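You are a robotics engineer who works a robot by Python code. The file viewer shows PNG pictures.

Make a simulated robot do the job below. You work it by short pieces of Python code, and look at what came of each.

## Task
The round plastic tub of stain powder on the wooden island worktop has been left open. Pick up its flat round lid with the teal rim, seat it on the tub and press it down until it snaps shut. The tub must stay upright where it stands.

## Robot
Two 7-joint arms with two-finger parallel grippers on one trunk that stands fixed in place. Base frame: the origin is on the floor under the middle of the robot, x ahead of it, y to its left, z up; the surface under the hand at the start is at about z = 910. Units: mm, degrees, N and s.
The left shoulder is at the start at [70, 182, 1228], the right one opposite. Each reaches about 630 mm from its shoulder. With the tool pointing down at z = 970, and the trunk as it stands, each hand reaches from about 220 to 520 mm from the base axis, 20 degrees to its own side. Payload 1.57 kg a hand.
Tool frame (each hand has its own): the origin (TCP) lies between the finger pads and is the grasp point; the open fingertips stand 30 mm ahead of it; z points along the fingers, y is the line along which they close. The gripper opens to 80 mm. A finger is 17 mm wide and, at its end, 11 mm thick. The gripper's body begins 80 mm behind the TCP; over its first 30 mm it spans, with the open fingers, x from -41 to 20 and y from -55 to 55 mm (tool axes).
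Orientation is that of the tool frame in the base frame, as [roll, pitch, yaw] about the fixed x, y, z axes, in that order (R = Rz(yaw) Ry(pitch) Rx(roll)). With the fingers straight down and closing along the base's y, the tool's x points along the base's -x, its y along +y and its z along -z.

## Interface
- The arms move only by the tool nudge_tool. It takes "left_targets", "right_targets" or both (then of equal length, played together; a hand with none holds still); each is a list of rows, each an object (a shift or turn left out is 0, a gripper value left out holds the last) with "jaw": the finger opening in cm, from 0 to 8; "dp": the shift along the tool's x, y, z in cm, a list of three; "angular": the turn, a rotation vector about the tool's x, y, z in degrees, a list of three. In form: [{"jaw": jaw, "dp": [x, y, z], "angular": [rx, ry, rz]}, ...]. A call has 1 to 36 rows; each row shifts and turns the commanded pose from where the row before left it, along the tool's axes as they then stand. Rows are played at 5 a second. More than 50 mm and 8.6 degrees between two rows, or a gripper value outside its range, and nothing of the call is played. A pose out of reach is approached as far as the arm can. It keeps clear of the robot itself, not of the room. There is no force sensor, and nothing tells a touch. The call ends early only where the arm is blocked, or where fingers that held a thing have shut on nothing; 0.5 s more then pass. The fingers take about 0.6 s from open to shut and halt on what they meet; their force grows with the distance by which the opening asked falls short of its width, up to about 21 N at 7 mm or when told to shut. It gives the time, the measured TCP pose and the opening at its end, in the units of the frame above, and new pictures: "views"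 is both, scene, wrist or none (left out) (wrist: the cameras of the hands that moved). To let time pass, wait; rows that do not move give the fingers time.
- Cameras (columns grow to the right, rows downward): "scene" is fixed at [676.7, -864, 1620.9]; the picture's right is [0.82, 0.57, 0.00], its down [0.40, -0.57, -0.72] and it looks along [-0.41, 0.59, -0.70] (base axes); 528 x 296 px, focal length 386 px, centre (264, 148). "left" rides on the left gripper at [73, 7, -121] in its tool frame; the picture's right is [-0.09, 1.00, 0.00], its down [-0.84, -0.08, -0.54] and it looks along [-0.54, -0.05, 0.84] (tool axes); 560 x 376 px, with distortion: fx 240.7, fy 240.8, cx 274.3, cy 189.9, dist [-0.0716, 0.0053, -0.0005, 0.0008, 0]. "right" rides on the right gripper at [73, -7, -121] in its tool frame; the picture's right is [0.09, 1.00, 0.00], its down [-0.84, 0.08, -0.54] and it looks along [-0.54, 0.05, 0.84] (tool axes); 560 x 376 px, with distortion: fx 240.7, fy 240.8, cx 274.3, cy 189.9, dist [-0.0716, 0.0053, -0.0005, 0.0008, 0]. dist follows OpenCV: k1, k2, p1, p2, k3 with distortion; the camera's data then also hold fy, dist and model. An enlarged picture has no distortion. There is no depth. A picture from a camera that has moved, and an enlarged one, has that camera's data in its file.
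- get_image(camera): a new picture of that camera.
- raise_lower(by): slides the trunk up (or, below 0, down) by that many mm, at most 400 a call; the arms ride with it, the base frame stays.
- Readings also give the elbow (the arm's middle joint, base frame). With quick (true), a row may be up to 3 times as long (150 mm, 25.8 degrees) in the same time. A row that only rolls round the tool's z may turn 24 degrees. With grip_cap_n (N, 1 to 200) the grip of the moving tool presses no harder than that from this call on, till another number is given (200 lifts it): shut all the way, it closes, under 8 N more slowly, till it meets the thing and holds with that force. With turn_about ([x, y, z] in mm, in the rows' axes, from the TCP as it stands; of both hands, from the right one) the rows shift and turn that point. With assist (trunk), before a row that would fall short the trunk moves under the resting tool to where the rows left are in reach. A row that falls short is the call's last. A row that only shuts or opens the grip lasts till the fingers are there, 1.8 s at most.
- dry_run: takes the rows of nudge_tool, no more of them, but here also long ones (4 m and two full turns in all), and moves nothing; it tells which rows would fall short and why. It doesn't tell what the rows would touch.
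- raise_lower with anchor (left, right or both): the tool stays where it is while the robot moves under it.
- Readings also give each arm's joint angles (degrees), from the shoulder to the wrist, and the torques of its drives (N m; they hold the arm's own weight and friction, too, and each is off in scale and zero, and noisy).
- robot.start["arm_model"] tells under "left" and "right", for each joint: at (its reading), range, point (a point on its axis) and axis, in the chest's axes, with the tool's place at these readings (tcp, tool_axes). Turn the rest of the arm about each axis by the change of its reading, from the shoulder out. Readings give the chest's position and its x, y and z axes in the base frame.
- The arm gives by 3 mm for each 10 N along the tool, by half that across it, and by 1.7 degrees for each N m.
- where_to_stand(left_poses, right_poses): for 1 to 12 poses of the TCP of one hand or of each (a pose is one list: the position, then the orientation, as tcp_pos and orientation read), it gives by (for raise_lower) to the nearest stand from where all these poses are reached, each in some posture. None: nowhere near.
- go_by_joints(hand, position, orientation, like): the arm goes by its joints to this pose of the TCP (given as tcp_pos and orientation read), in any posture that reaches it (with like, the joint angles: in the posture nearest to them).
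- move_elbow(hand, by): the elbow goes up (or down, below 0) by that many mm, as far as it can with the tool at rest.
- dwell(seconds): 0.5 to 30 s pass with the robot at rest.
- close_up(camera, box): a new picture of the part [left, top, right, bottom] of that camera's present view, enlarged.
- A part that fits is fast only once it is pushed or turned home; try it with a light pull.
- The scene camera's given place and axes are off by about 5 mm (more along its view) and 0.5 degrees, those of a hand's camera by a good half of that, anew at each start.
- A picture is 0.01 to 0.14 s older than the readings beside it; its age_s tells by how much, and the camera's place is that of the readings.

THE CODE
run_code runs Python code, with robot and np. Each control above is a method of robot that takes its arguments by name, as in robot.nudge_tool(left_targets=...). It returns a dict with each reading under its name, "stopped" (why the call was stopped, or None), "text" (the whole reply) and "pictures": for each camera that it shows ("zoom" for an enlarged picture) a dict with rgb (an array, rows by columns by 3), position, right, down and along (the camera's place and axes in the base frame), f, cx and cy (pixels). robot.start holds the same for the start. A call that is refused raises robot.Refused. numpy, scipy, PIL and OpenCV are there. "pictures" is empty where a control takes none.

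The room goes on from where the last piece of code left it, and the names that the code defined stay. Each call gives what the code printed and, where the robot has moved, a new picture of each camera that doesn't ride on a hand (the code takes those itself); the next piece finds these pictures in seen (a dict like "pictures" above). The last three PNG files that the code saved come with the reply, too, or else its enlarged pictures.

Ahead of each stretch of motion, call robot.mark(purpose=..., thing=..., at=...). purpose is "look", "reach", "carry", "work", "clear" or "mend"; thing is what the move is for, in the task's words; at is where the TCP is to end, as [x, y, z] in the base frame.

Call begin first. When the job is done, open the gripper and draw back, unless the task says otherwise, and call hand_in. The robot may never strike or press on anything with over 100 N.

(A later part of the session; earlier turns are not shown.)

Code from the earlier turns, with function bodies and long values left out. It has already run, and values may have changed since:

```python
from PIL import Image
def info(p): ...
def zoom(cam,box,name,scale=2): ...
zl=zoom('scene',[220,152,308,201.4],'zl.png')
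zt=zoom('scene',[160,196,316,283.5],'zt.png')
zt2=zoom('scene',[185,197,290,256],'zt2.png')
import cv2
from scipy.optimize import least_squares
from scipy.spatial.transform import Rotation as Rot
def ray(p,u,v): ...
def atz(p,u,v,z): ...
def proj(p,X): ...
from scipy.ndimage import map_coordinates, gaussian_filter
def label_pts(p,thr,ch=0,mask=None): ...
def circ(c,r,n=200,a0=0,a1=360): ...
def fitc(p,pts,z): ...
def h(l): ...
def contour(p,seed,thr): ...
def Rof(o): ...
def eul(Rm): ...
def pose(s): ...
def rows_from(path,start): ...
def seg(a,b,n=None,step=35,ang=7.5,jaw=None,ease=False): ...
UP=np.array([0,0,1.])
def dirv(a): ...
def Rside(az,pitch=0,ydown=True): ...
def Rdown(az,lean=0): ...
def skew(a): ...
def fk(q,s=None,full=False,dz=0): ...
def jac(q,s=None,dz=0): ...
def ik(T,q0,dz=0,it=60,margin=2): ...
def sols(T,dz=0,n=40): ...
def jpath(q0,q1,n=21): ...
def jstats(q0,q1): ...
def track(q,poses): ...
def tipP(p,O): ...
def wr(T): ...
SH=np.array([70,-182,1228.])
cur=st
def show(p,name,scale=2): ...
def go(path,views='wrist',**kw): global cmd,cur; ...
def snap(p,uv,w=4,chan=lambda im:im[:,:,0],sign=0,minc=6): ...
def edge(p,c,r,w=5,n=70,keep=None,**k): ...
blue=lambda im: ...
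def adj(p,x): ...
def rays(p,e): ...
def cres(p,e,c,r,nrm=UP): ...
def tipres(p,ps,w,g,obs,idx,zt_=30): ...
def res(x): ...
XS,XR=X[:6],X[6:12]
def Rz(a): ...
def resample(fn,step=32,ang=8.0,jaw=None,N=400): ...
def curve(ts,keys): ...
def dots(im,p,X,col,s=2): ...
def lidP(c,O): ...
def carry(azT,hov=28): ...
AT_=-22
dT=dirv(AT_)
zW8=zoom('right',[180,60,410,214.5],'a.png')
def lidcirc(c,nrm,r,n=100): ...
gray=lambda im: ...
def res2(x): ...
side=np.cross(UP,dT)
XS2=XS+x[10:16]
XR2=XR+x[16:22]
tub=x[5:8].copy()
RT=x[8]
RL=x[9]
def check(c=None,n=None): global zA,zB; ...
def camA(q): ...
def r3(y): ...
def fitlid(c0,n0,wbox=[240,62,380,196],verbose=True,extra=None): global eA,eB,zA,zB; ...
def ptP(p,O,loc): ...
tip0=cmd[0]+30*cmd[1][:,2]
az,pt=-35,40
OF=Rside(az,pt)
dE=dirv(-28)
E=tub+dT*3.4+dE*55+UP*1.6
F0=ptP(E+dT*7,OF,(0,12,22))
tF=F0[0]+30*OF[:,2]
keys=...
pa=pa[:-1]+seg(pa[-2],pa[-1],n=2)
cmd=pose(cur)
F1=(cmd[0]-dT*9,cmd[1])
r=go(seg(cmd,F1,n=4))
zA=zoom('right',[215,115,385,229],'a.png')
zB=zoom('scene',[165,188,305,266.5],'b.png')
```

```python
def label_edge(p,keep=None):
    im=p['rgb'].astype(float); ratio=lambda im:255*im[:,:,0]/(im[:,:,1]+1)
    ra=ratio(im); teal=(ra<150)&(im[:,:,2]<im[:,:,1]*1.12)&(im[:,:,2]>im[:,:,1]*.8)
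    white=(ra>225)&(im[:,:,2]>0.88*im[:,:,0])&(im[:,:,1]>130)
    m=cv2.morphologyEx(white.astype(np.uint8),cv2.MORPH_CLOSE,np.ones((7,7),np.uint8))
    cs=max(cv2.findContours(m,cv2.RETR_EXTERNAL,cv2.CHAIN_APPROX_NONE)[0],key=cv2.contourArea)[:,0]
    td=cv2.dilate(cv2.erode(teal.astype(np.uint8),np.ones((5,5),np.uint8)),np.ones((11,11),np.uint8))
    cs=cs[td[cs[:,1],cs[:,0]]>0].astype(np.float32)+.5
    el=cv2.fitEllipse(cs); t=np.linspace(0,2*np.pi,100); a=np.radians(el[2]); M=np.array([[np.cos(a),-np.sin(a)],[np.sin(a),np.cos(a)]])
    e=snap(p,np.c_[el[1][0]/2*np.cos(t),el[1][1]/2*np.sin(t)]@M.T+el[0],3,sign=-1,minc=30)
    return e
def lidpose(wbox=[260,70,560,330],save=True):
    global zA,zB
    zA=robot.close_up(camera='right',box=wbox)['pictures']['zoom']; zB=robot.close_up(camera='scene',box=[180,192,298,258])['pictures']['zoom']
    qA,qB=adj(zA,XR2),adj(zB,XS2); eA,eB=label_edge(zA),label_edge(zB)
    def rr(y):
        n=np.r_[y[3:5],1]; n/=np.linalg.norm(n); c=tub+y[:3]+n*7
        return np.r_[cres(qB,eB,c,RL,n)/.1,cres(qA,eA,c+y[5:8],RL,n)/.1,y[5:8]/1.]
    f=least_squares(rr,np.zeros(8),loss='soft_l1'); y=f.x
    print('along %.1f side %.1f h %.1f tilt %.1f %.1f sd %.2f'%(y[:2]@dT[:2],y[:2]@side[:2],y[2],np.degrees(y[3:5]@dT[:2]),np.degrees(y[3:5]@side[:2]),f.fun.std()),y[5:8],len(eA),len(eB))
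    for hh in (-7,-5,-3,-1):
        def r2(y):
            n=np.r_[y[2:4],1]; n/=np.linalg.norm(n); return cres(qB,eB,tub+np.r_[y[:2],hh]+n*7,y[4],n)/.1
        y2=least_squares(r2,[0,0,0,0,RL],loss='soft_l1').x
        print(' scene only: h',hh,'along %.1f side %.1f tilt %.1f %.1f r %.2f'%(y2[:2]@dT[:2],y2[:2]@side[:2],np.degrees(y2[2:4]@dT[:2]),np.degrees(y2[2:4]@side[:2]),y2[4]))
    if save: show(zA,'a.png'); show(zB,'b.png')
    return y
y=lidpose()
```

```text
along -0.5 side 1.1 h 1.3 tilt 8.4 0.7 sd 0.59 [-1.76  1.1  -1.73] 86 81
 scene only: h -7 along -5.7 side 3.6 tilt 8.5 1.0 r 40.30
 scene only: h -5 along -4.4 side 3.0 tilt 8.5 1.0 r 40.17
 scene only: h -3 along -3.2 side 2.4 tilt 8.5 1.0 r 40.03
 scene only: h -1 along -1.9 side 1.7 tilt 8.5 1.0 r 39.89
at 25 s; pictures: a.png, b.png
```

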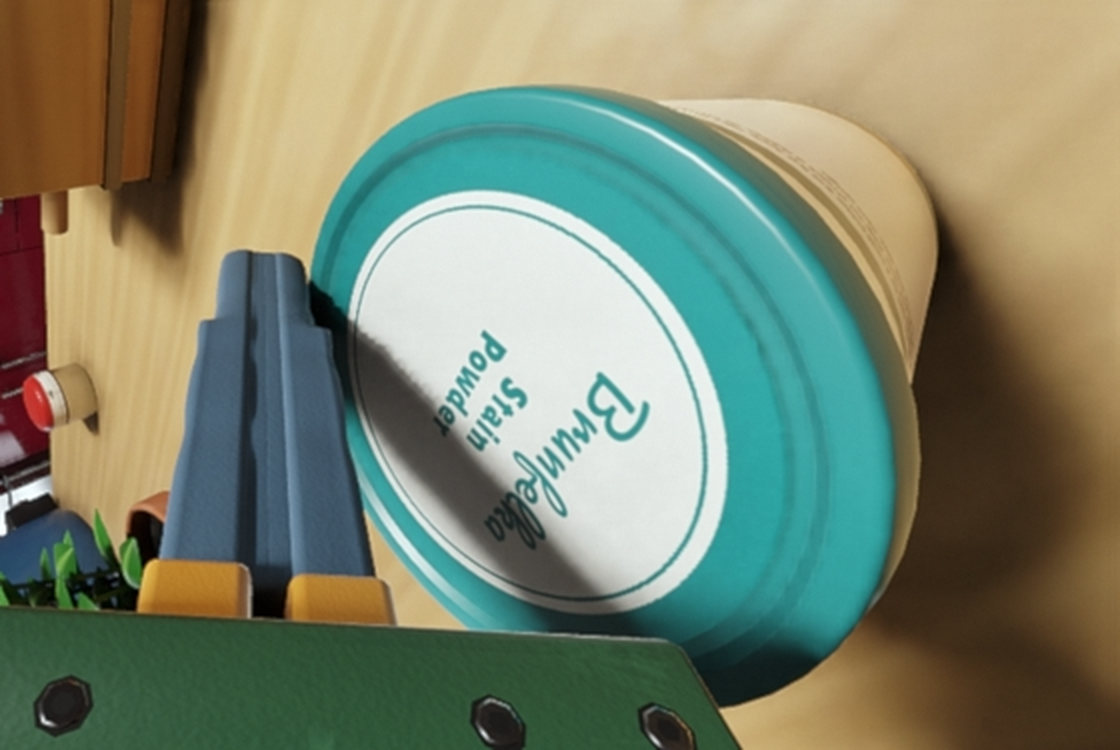

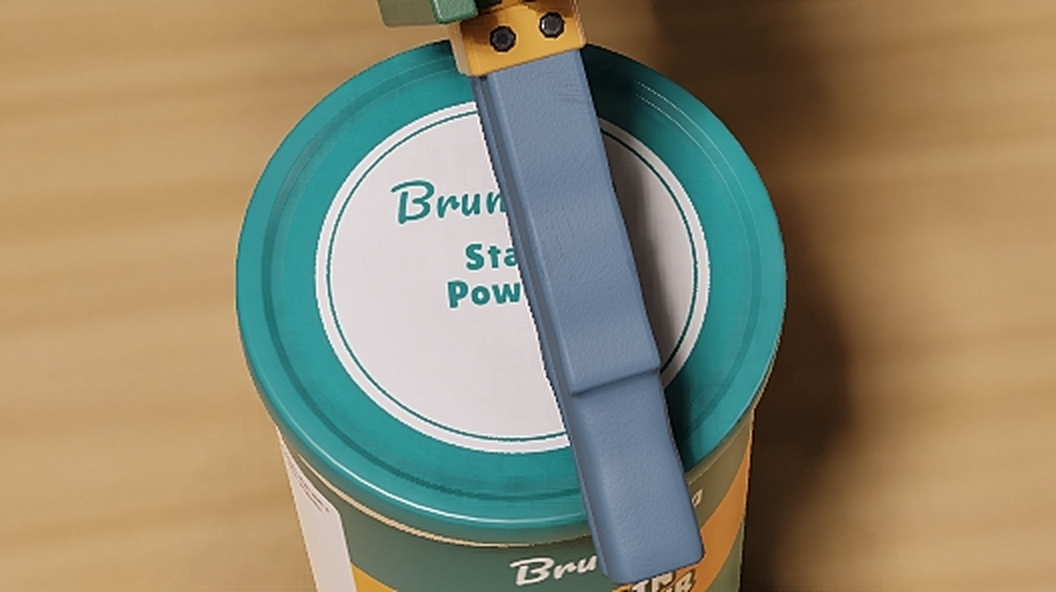

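```python
cmd=pose(cur)
AP=-48; dP=dirv(AP); OP=Rside(AP,58); CP=(0,9.5,29)
PH=ptP(tub-dT*6+UP*22,OP,CP)
up1=(cmd[0]+UP*2-dT*.5,cmd[1]); up2=(cmd[0]+UP*6-dT*.5,cmd[1])
t2=up2[0]+30*up2[1][:,2]; tH=PH[0]+30*OP[:,2]
keys=[[*t2,-35,40,0],[*(t2+UP*17-dT*10),-36,42,0],[*((t2+tH)/2*[1,1,0]+UP*(tH[2]+6)),-42,49,0],[*tH,AP,58,0]]
path=[up1,up2]+resample(curve([0,.25,.6,1],keys),step=16,ang=5)
print(robot.dry_run(right_targets=rows_from(path+[(PH[0]-UP*40,OP)],cmd))['text'],len(path))
robot.mark(purpose='reach',thing='lid',at=PH[0].tolist())
r=go(path); s10=r
show(r['pictures']['right'],'w.png')
y=lidpose([150,60,420,241])
```

```text
every row is in reach 8
stopped None pos [ 394.6 -563.8 1085.4] err [-2.37 -0.54 -0.77] rot err [-0.07 -0.07  0.1 ] w 0.0
q [111.7, 23.2, 107.7, 59.3, 77.9, 51.7, 53.5] tau [5.31, -2.34, -2.87, -1.74, 0.27, -0.29, -0.01] elbow [254.1, -287.5, 1290.1] chest [4.0, -3.5, 1227.5]
along -0.6 side 0.3 h -3.9 tilt -0.1 0.1 sd 0.53 [-1.55  1.38 -0.92] 76 92
 scene only: h -7 along -2.5 side 1.2 tilt -0.1 0.2 r 39.93
 scene only: h -5 along -1.3 side 0.6 tilt -0.1 0.2 r 39.79
 scene only: h -3 along -0.1 side 0.0 tilt -0.1 0.2 r 39.66
 scene only: h -1 along 1.2 side -0.6 tilt -0.1 0.2 r 39.52
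at 27 s; pictures: scene, w.png, a.png, b.png
```

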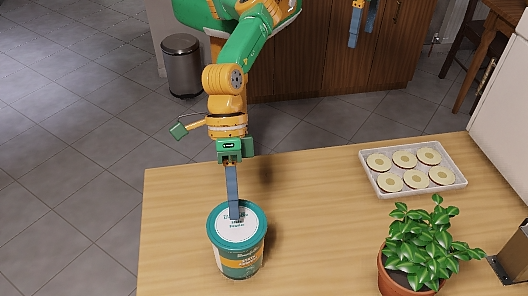

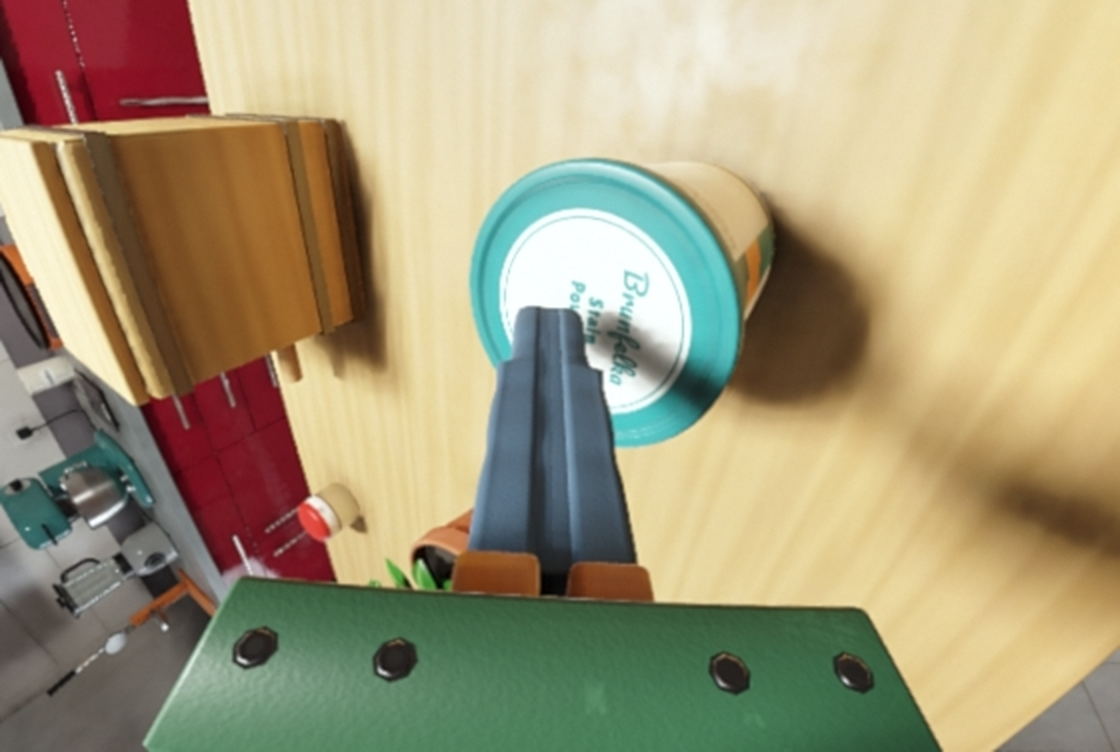

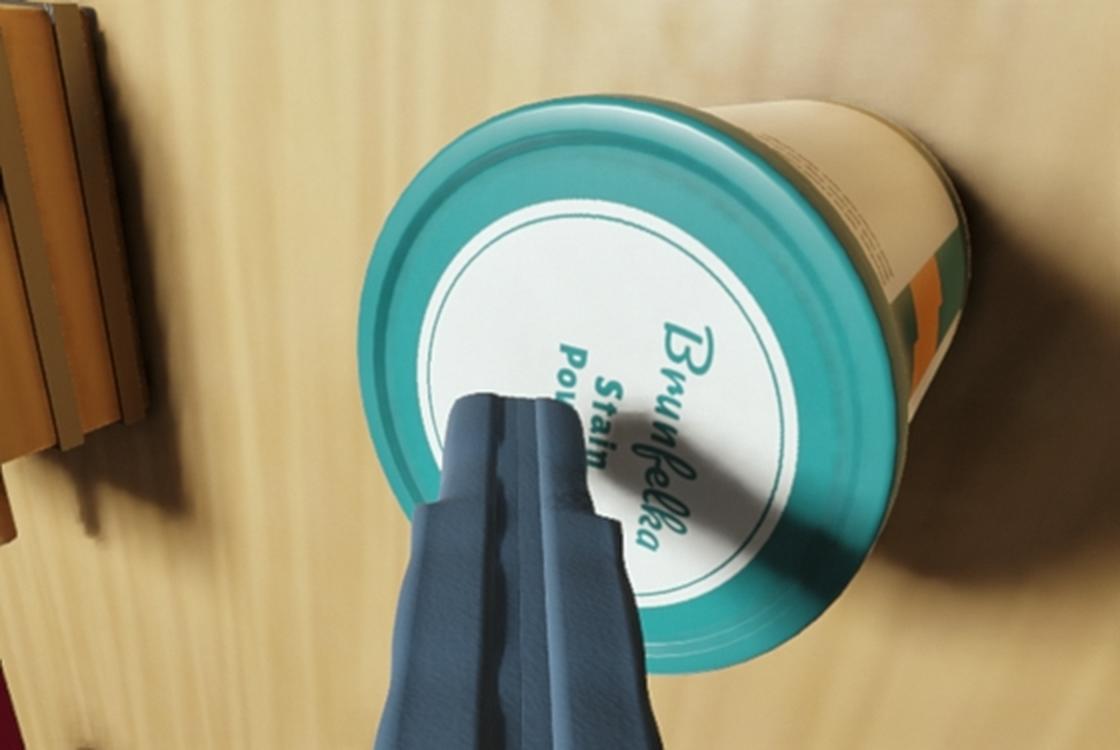

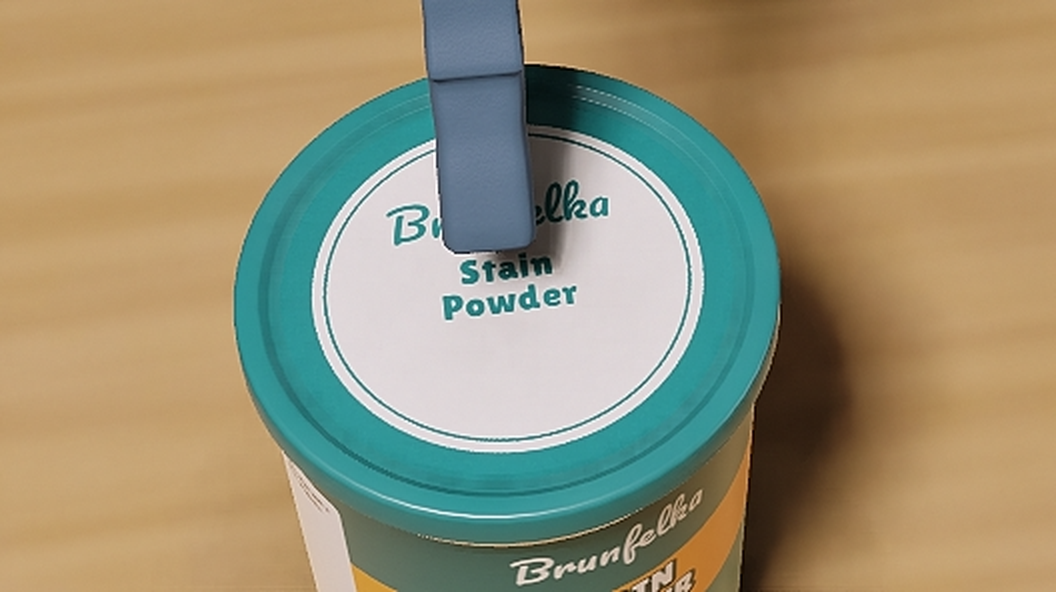

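```python
zPre=zB; cmd=pose(cur); tau0=np.array(cur['right_joint torques'])
P1=ptP(tub-dT*4+UP*8,cmd[1],CP); P2=ptP(tub-dT*4-UP*4,cmd[1],CP)
robot.mark(purpose='work',thing='lid',at=P2[0].tolist())
r=go(seg(cmd,P1,n=2)+seg(P1,P2,n=5)); s11=r
def force():
    P,O,pts,axs=fk(cur['right_joint angles'],cur,True); c=P+O@np.array(CP)
    J=np.cross(axs,c-pts)/1000; d=np.array(cur['right_joint torques'])-tau0; w=1/np.array([.7,.7,.5,.5,.1,.1,.1])
    F=np.linalg.lstsq(J*w[:,None],d*w,rcond=None)[0]; print('F on lid',F,'res',d-J@F)
    p,O=pose(cur); print('contact rel',p+O@np.array(CP)-tub)
force()
y=lidpose([150,60,420,241])
```

```text
stopped None pos [ 400.8 -562.4 1068.4] err [2.02 1.58 8.24] rot err [-0.44 -0.4   0.1 ] w 0.0
q [108.2, 24.2, 110.1, 57.5, 79.7, 49.0, 53.6] tau [-0.41, 0.7, 1.85, 1.81, -1.18, 1.29, -0.01] elbow [252.8, -291.9, 1279.6] chest [2.5, -0.7, 1228.3]
F on lid [ -0.88  -1.84 -20.66] res [ 1.35 -0.25  1.27 -0.2  -0.11 -0.05  0.02]
contact rel [-1.47  2.86  4.32]
along -1.0 side 0.7 h -5.5 tilt -0.1 0.2 sd 0.52 [-0.72  0.85 -0.89] 75 92
 scene only: h -7 along -2.0 side 1.2 tilt 0.0 0.2 r 39.80
 scene only: h -5 along -0.7 side 0.6 tilt 0.0 0.2 r 39.67
 scene only: h -3 along 0.5 side -0.0 tilt 0.0 0.2 r 39.54
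 scene only: h -1 along 1.7 side -0.6 tilt 0.0 0.2 r 39.40
at 29 s; pictures: scene, a.png, b.png
```

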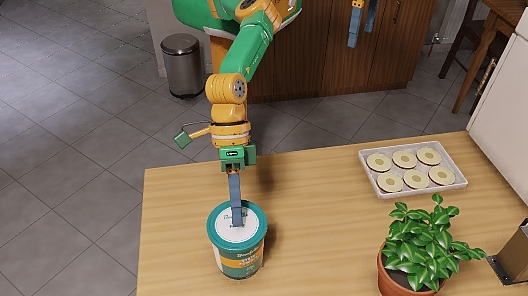

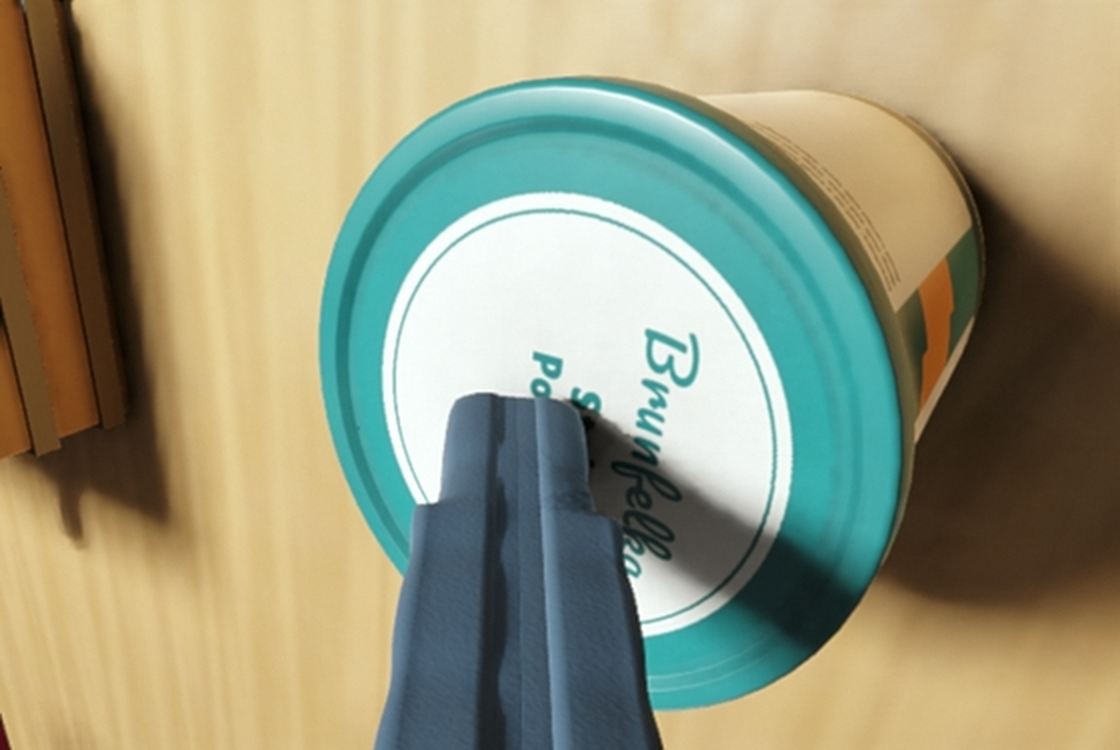

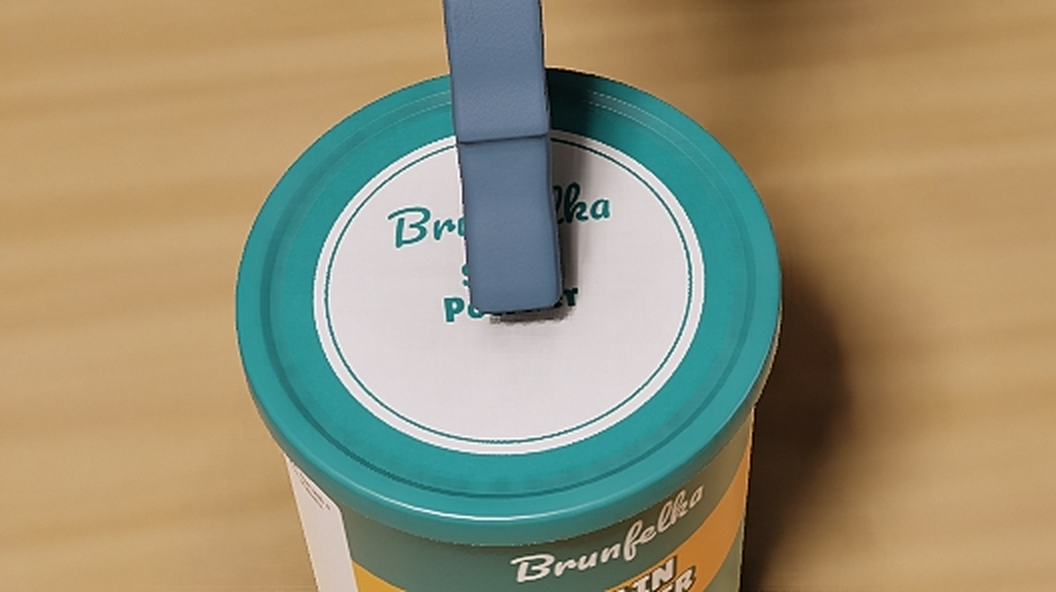

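```python
P3=(cmd[0]-UP*7,cmd[1])
robot.mark(purpose='work',thing='lid',at=P3[0].tolist())
r=go(seg(cmd,P3,n=3)); s12=r
force()
y=lidpose([150,60,420,241])
```

```text
stopped None pos [ 401.  -561.9 1066.4] err [ 2.22  2.08 13.24] rot err [-1.11 -0.87  0.1 ] w 0.0
q [107.6, 24.1, 110.8, 57.7, 80.5, 47.8, 53.0] tau [-4.3, 0.99, 5.24, 4.92, -2.32, 2.64, 0.06] elbow [254.4, -289.7, 1274.7] chest [-0.1, 2.1, 1228.4]
F on lid [ -2.83  -1.24 -33.34] res [ 2.16 -1.94  2.3   0.16 -0.23 -0.13  0.1 ]
contact rel [-1.03  3.02  2.43]
along -1.0 side 0.8 h -5.3 tilt -0.2 0.2 sd 0.62 [-0.08  0.58 -1.77] 74 92
 scene only: h -7 along -2.1 side 1.3 tilt -0.0 0.3 r 39.81
 scene only: h -5 along -0.9 side 0.7 tilt -0.0 0.3 r 39.68
 scene only: h -3 along 0.4 side 0.1 tilt -0.0 0.3 r 39.54
 scene only: h -1 along 1.6 side -0.5 tilt -0.0 0.3 r 39.41
at 30 s; pictures: scene, a.png, b.png
```

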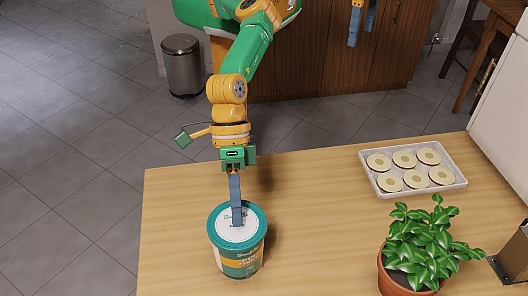

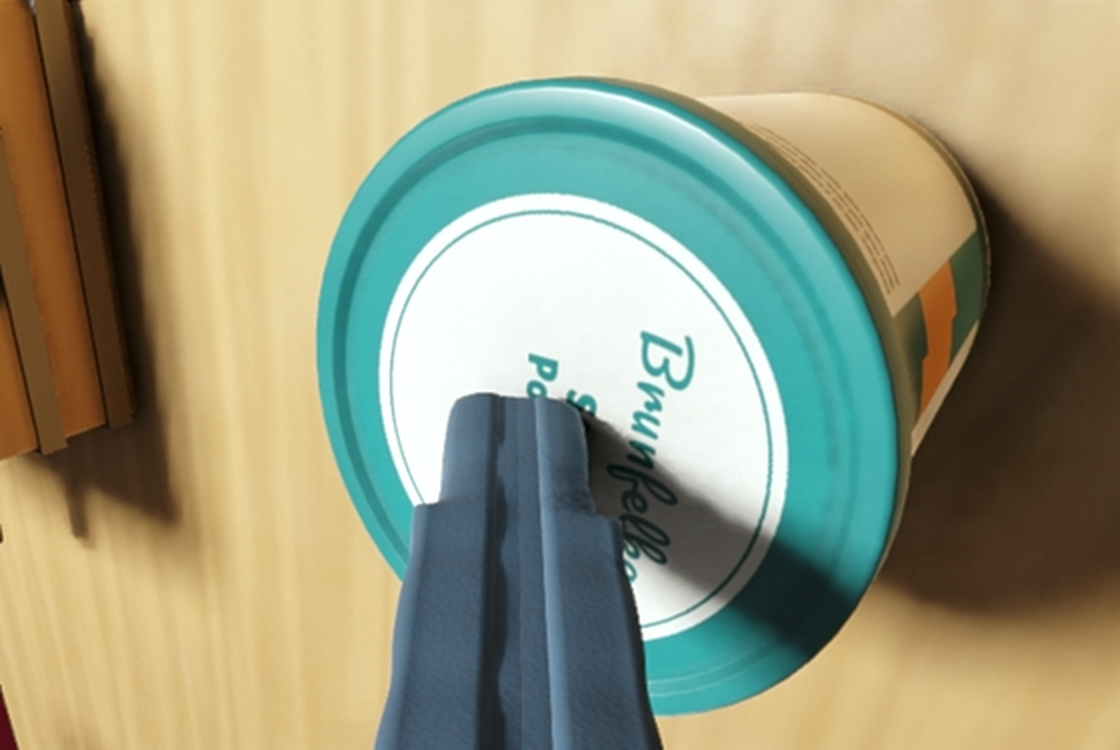

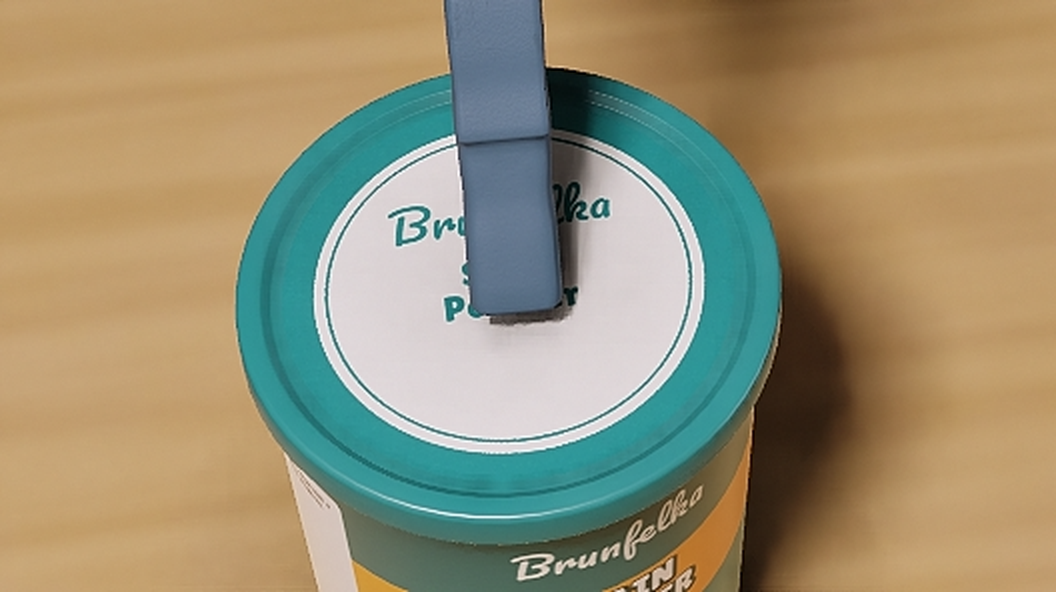

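```python
zC=zoom('scene',[192,212,280,261.3],'c.png')
im=cv2.resize(zC['rgb'],None,fx=2,fy=2,interpolation=cv2.INTER_CUBIC); q=adj(zC,XS2)
dots(im,q,circ(tub-UP*3.5,55.15,60),(255,255,0)); dots(im,q,circ(tub-UP*7,55.15,60),(255,0,0)); Image.fromarray(im).save('c.png')
im=cv2.resize(zt2['rgb'],None,fx=2,fy=2,interpolation=cv2.INTER_CUBIC); q=adj(zt2,XS2)
dots(im,q,circ(tub,RT,60),(255,0,0)); dots(im,q,circ(tub,RT-1.3,60),(0,0,255)); Image.fromarray(im).save('b.png')
im=cv2.resize(zl['rgb'],None,fx=2,fy=2,interpolation=cv2.INTER_CUBIC); q=adj(zl,XS)
dots(im,q,circ([318.63,-361.66,910],55,60),(255,0,0)); Image.fromarray(im).save('a.png')
```

```text
{'position': array([ 676.7, -864. , 1620.9]), 'right': array([0.82, 0.57, 0.  ]), 'down': array([ 0.4 , -0.57, -0.72]), 'along': array([-0.41,  0.59, -0.7 ]), 'f': 2313.8, 'cx': 432.0, 'cy': -383.9, 'age_s': 0.104, 'rgb': (296, 528, 3)}
at 30 s; pictures: c.png, b.png, a.png
```

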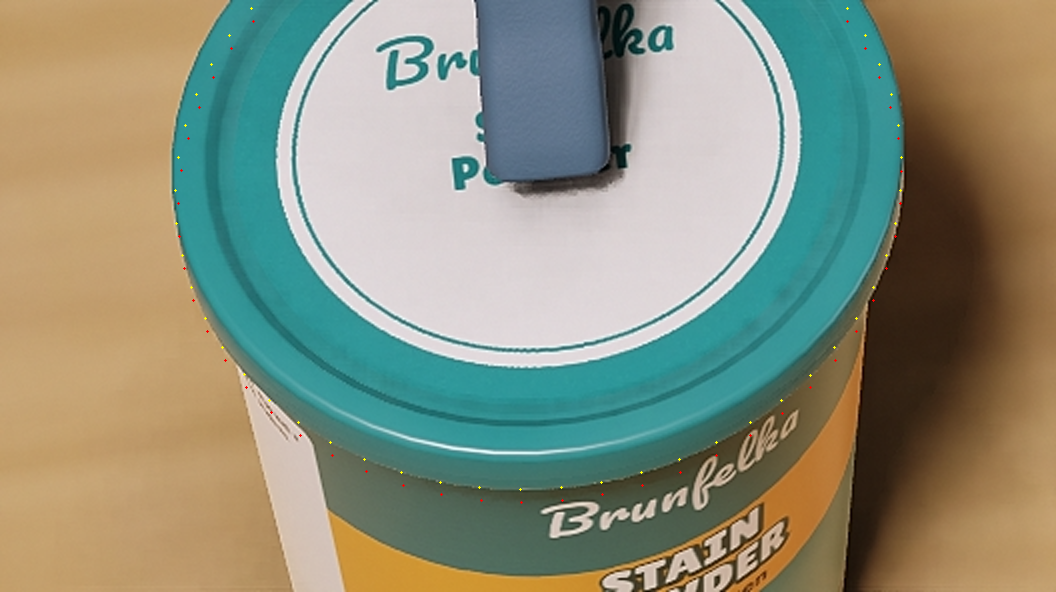

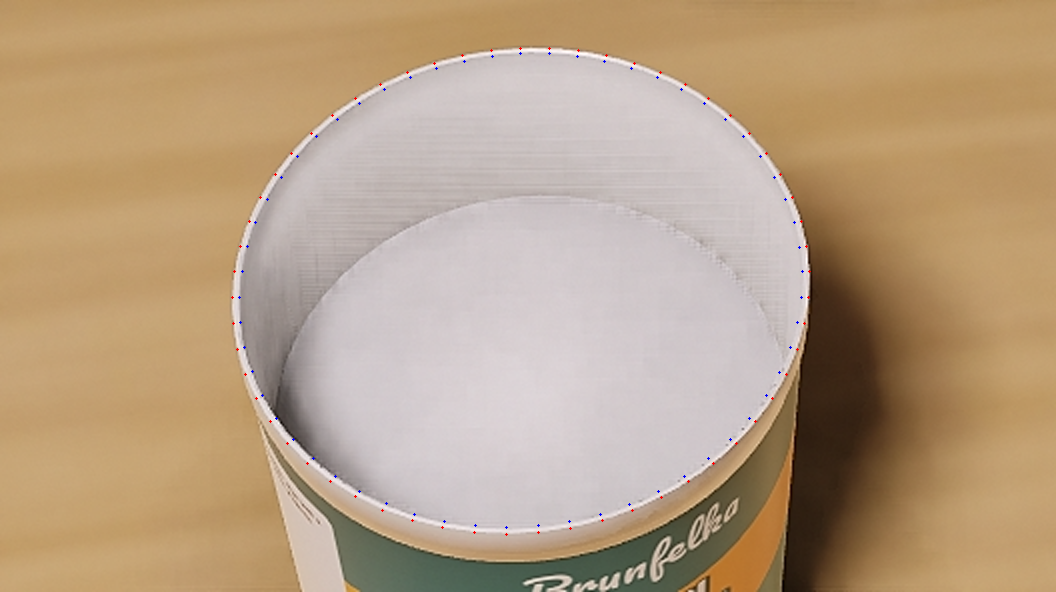

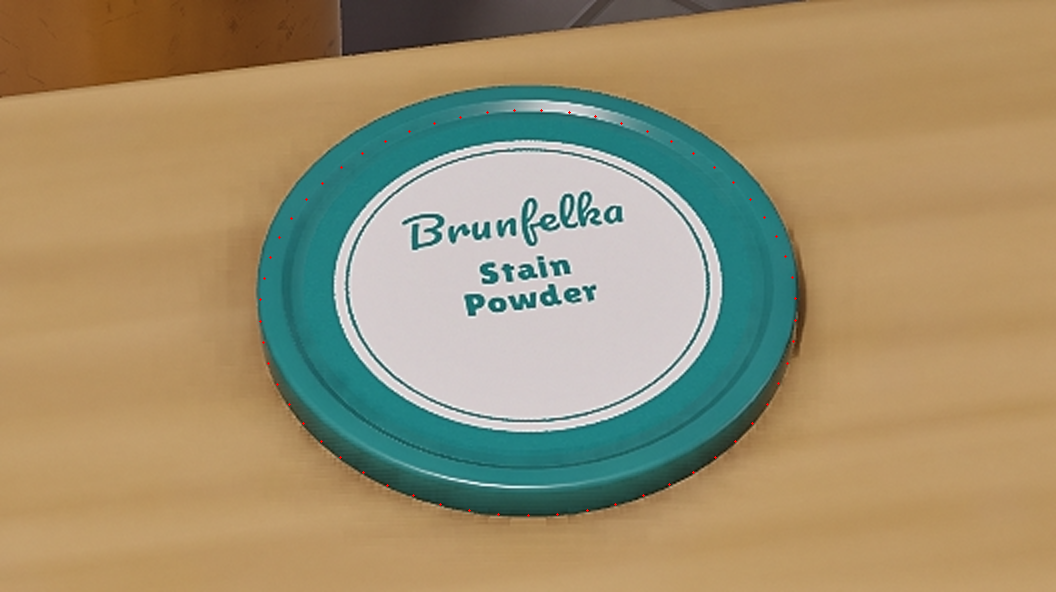

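```python
P4=(cmd[0]-UP*8,cmd[1])
robot.mark(purpose='work',thing='lid',at=P4[0].tolist())
r=go(seg(cmd,P4,n=3)); s13=r
force()
y=lidpose([150,60,420,241])
```

```text
stopped stopped in row 3 (right hand): the arm was blocked; the commanded pose is now the measured one pos [ 403.  -563.6 1067.8] err [ 4.22  0.38 22.64] rot err [-1.91 -1.32 -0.09] w 0.0
q [108.1, 23.6, 110.7, 58.7, 81.2, 46.8, 52.1] tau [1.05, -0.19, 0.68, 0.88, -0.6, 0.74, 0.04] elbow [254.0, -288.4, 1279.7] chest [0.5, 0.4, 1227.3]
F on lid [  0.95  -2.58 -15.97] res [ 0.96 -0.1   0.78  0.14 -0.05 -0.03  0.06]
contact rel [1.18 0.89 3.96]
along 2.5 side -0.1 h -5.4 tilt -0.1 0.1 sd 0.44 [-0.69 -0.17 -1.92] 74 90
 scene only: h -7 along 1.5 side 0.4 tilt 0.0 0.1 r 39.81
 scene only: h -5 along 2.7 side -0.2 tilt 0.0 0.1 r 39.68
 scene only: h -3 along 4.0 side -0.8 tilt 0.0 0.1 r 39.55
 scene only: h -1 along -1.2 side 1.7 tilt 131.7 -65.0 r 39.63
at 31 s; pictures: scene, a.png, b.png
```

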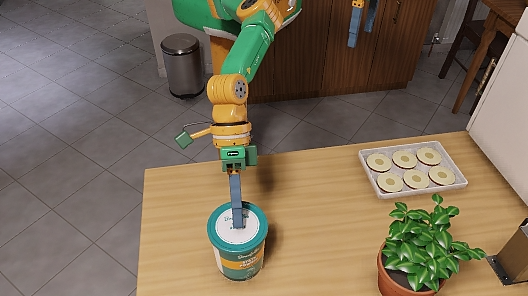

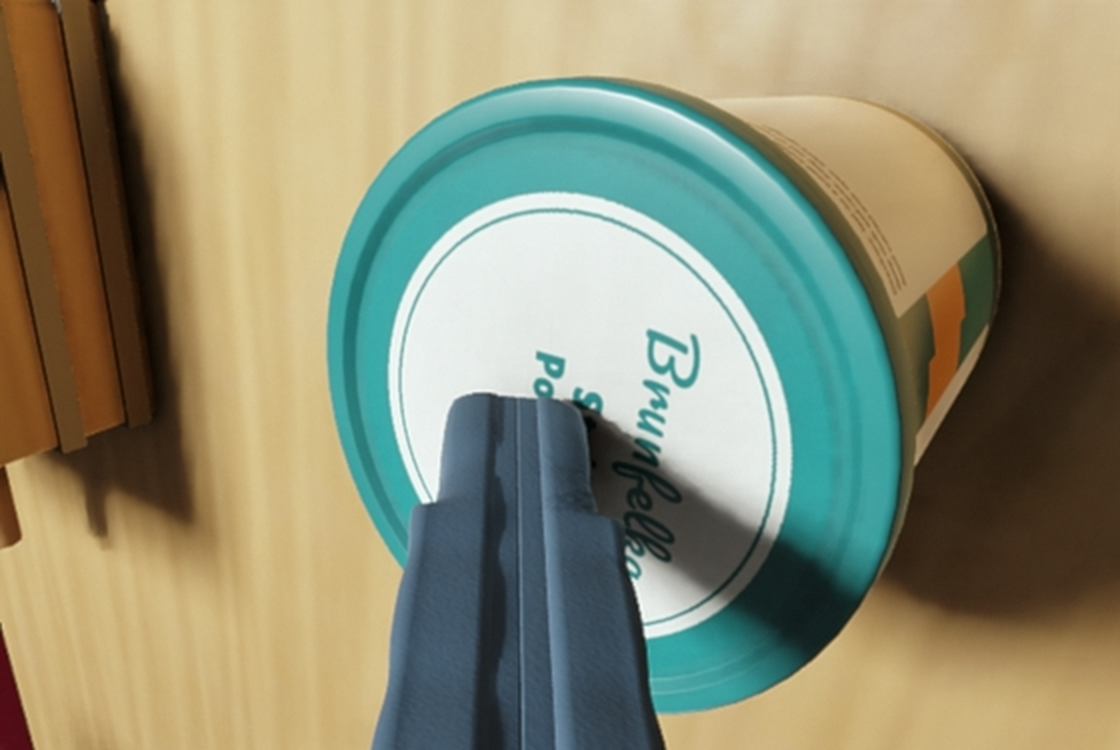

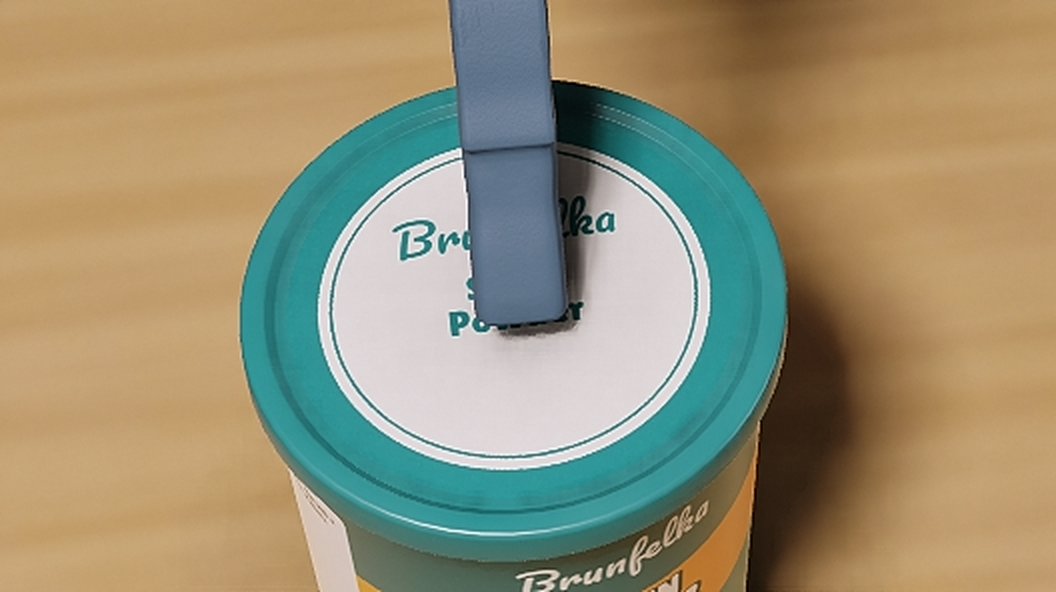

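```python
cmd=pose(cur)
from scipy.optimize import minimize
zD=zoom('right',[320,100,430,200],'a.png')
zE=zoom('scene',[160,196,316,283.5],'b.png')
def wall(t,A,Z,yaw=0):
    r=51.2+(47.3-51.2)*(Z-11)/112.; a=np.radians(A+yaw)
    return np.c_[(t[0]+r*np.cos(a)).ravel(),(t[1]+r*np.sin(a)).ravel(),(t[2]-Z).ravel()]
def samp(q,Xw,shape,sg=0.7):
    uv=proj(q,Xw); im=q['rgb'].astype(float)
    return np.dstack([map_coordinates(gaussian_filter(im[:,:,k],sg),[uv[:,1]-.5,uv[:,0]-.5],order=1).reshape(shape) for k in range(3)])
A,Z=np.meshgrid(np.arange(140,235,.25),np.arange(0,70,.25))
ims=[samp(adj(zW8,XR2),wall(tub,A,Z),A.shape),samp(adj(zD,XR2),wall(tub+dT*3.3,A,Z),A.shape),samp(adj(s10['pictures']['right'],XR2),wall(tub,A,Z),A.shape)]
Image.fromarray(np.hstack(ims).astype(np.uint8)).save('c.png')
```

```text
{'position': array([ 306.5, -566.8, 1171.9]), 'right': array([-0.62,  0.55, -0.56]), 'down': array([0.38, 0.84, 0.4 ]), 'along': array([ 0.69,  0.04, -0.73]), 'f': 868.7, 'cx': -95.2, 'cy': 337.5, 'age_s': 0.041, 'rgb': (375, 560, 3)}
{'position': array([ 676.7, -864. , 1620.9]), 'right': array([0.82, 0.57, 0.  ]), 'down': array([ 0.4 , -0.57, -0.72]), 'along': array([-0.41,  0.59, -0.7 ]), 'f': 1304.5, 'cx': 352.0, 'cy': -162.4, 'age_s': 0.074, 'rgb': (296, 528, 3)}
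at 31 s; pictures: a.png, b.png, c.png
```

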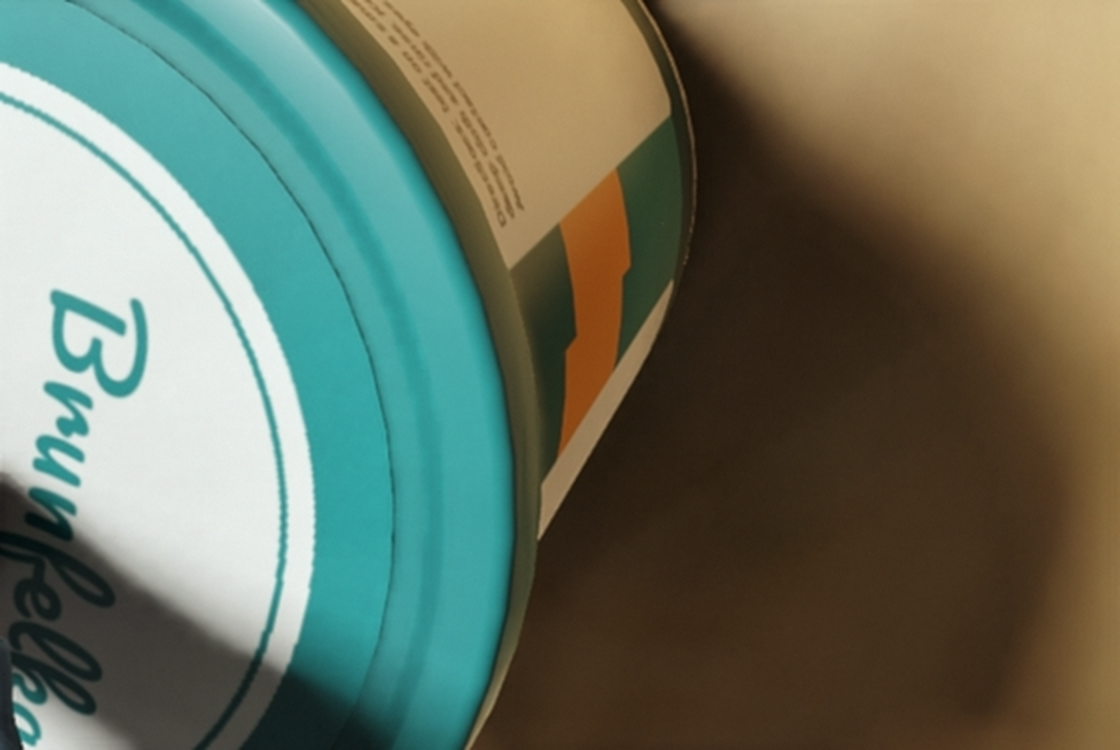

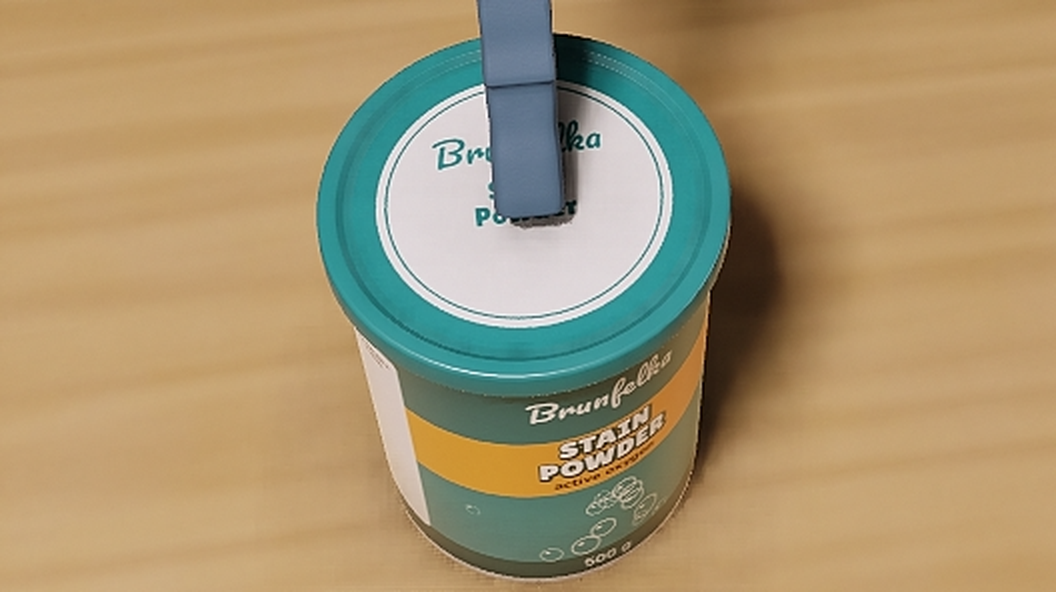

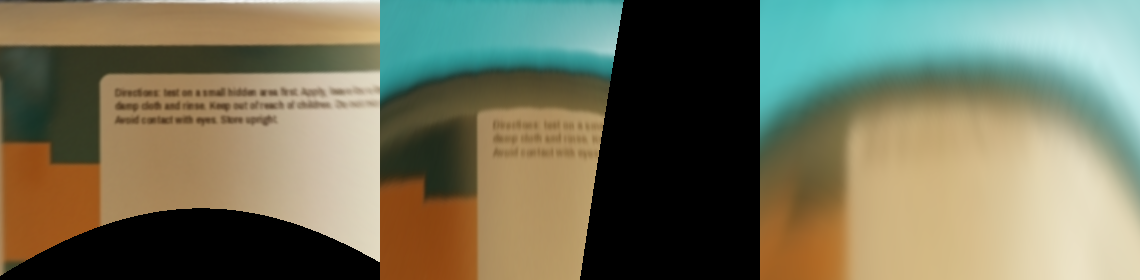

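```python
A,Z=np.meshgrid(np.arange(-95,-5,.5),np.arange(17,45,.5))
ref=samp(adj(zt,XS2),wall(tub,A,Z),A.shape,0.5).mean(2)
def hp(a): return gaussian_filter(a,0.8)-gaussian_filter(a,5)
def tubfit(p):
    q=adj(p,XS2); g=gaussian_filter(p['rgb'].astype(float).mean(2),0.7)
    uv=proj(q,wall(tub+dT*4,A,Z)); m=(uv[:,1]<g.shape[0]-3).reshape(A.shape)
    def cost(y):
        uv=proj(q,wall(tub+np.r_[y[:2],0],A,Z,y[2])); s=map_coordinates(g,[uv[:,1]-.5,uv[:,0]-.5],order=1,mode='nearest').reshape(A.shape)
        return -np.corrcoef(hp(s)[m],hp(ref)[m])[0,1]
    b=min((minimize(cost,np.r_[dT[:2]*k,0]+.01,method='Powell') for k in (0,3,6)),key=lambda f:f.fun); return b.x,b.fun
def depth(p):
    y,c=tubfit(p); q=adj(p,XS2); e=label_edge(p); t=tub+np.r_[y[:2],0]; rt=np.cross(UP,dirv(-47))
    f=least_squares(lambda z:cres(q,e,t+UP*(z[0]+7)+rt*z[1],z[2],np.r_[z[3:5],1]/np.linalg.norm(np.r_[z[3:5],1]))/.1,[-4,0,RL,0,0],loss='soft_l1')
    print('tub shift',y,'ncc %.2f'%-c,'h %.2f across %.2f r %.2f'%tuple(f.x[:3]),'tilt',np.degrees(f.x[3:])); return t
for p in (zPre,zC,zB,zE): tN=depth(p)
```

```text
tub shift [-0.09  0.05  0.  ] ncc 0.99 h -3.03 across 0.05 r 39.66 tilt [0.03 0.24]
tub shift [-0.54  0.86  0.  ] ncc 0.99 h -4.82 across 0.09 r 39.66 tilt [0.06 0.24]
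tub shift [ 2.44 -1.35 -0.  ] ncc 0.99 h -4.89 across 0.09 r 39.67 tilt [0.08 0.12]
tub shift [ 2.5  -1.32 -0.09] ncc 0.98 h -4.90 across 0.02 r 39.71 tilt [0.08 0.19]
at 31 s; pictures: none, as the robot has not moved
```

```python
tub0=tub.copy(); cmd=pose(cur)
AC=-25; dC=dirv(AC); OC=Rside(AC,14)
C0=ptP(tN-dC*64-UP*10,OC,(0,15.5,30)); tC=C0[0]+30*OC[:,2]
tip0=cmd[0]+30*cmd[1][:,2]
keys=[[*tip0,AP,56,0],[*(tip0+UP*20-dC*2),AP,55,0],[*(tN-dC*42+UP*40),-38,38,0],[*(tC+UP*20-dC*5),-29,22,0],[*tC,AC,14,0]]
fn=curve([0,.15,.45,.78,1],keys)
path=resample(fn,step=14,ang=6)
path=[(p,O,None if i<2 else 3.0) for i,(p,O,_) in enumerate(path)]
for p,O,_ in path:
    c=p+O@np.array([0,27,30])-tN; print(np.hypot(*c[:2]).round(),c[2].round(),end=' | ')
C1=ptP(tN-dC*51-UP*10,OC,(0,15.5,30))
t=robot.dry_run(right_targets=rows_from(path+[C1,(C1[0]+UP*8,OC),(C1[0]-dC*80+UP*50,OC)],cmd))['text']; print(t)
if 'every' in t:
    robot.mark(purpose='reach',thing='lid',at=C1[0].tolist())
    r=go(path); s14=r
    zA=zoom('right',[215,30,445,184.5],'a.png'); zB=zoom('scene',[170,194,305,269.7],'b.png'); tN=depth(zB)
```

```text
17.0 6.0 | 22.0 16.0 | 32.0 18.0 | 42.0 19.0 | 52.0 19.0 | 60.0 18.0 | 68.0 14.0 | 74.0 8.0 | 75.0 0.0 | 72.0 -10.0 | 67.0 -21.0 | every row is in reach
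stopped None pos [ 328.4 -537.6 1042.4] err [-0.54 -3.1  -4.44] rot err [ 0.27  0.1  -0.1 ] w 30.1
q [112.1, 47.2, 131.8, 99.9, 144.4, 87.5, -60.6] tau [3.32, -3.2, -1.73, -1.12, 0.42, 0.47, 0.04] elbow [201.6, -355.8, 1263.6] chest [2.5, -4.5, 1227.8]
{'position': array([ 191.4, -552.8, 1078. ]), 'right': array([-0.26,  0.02, -0.97]), 'down': array([-0.14,  0.99,  0.06]), 'along': array([ 0.96,  0.15, -0.25]), 'f': 543.6, 'cx': 142.5, 'cy': 387.7, 'age_s': 0.049, 'rgb': (375, 560, 3)}
{'position': array([ 676.7, -864. , 1620.9]), 'right': array([0.82, 0.57, 0.  ]), 'down': array([ 0.4 , -0.57, -0.72]), 'along': array([-0.41,  0.59, -0.7 ]), 'f': 1507.9, 'cx': 367.6, 'cy': -179.9, 'age_s': 0.049, 'rgb': (296, 528, 3)}
tub shift [ 2.46 -1.28 -0.02] ncc 0.99 h -4.83 across 0.06 r 39.70 tilt [0.04 0.18]
at 34 s; pictures: scene, a.png, b.png
```

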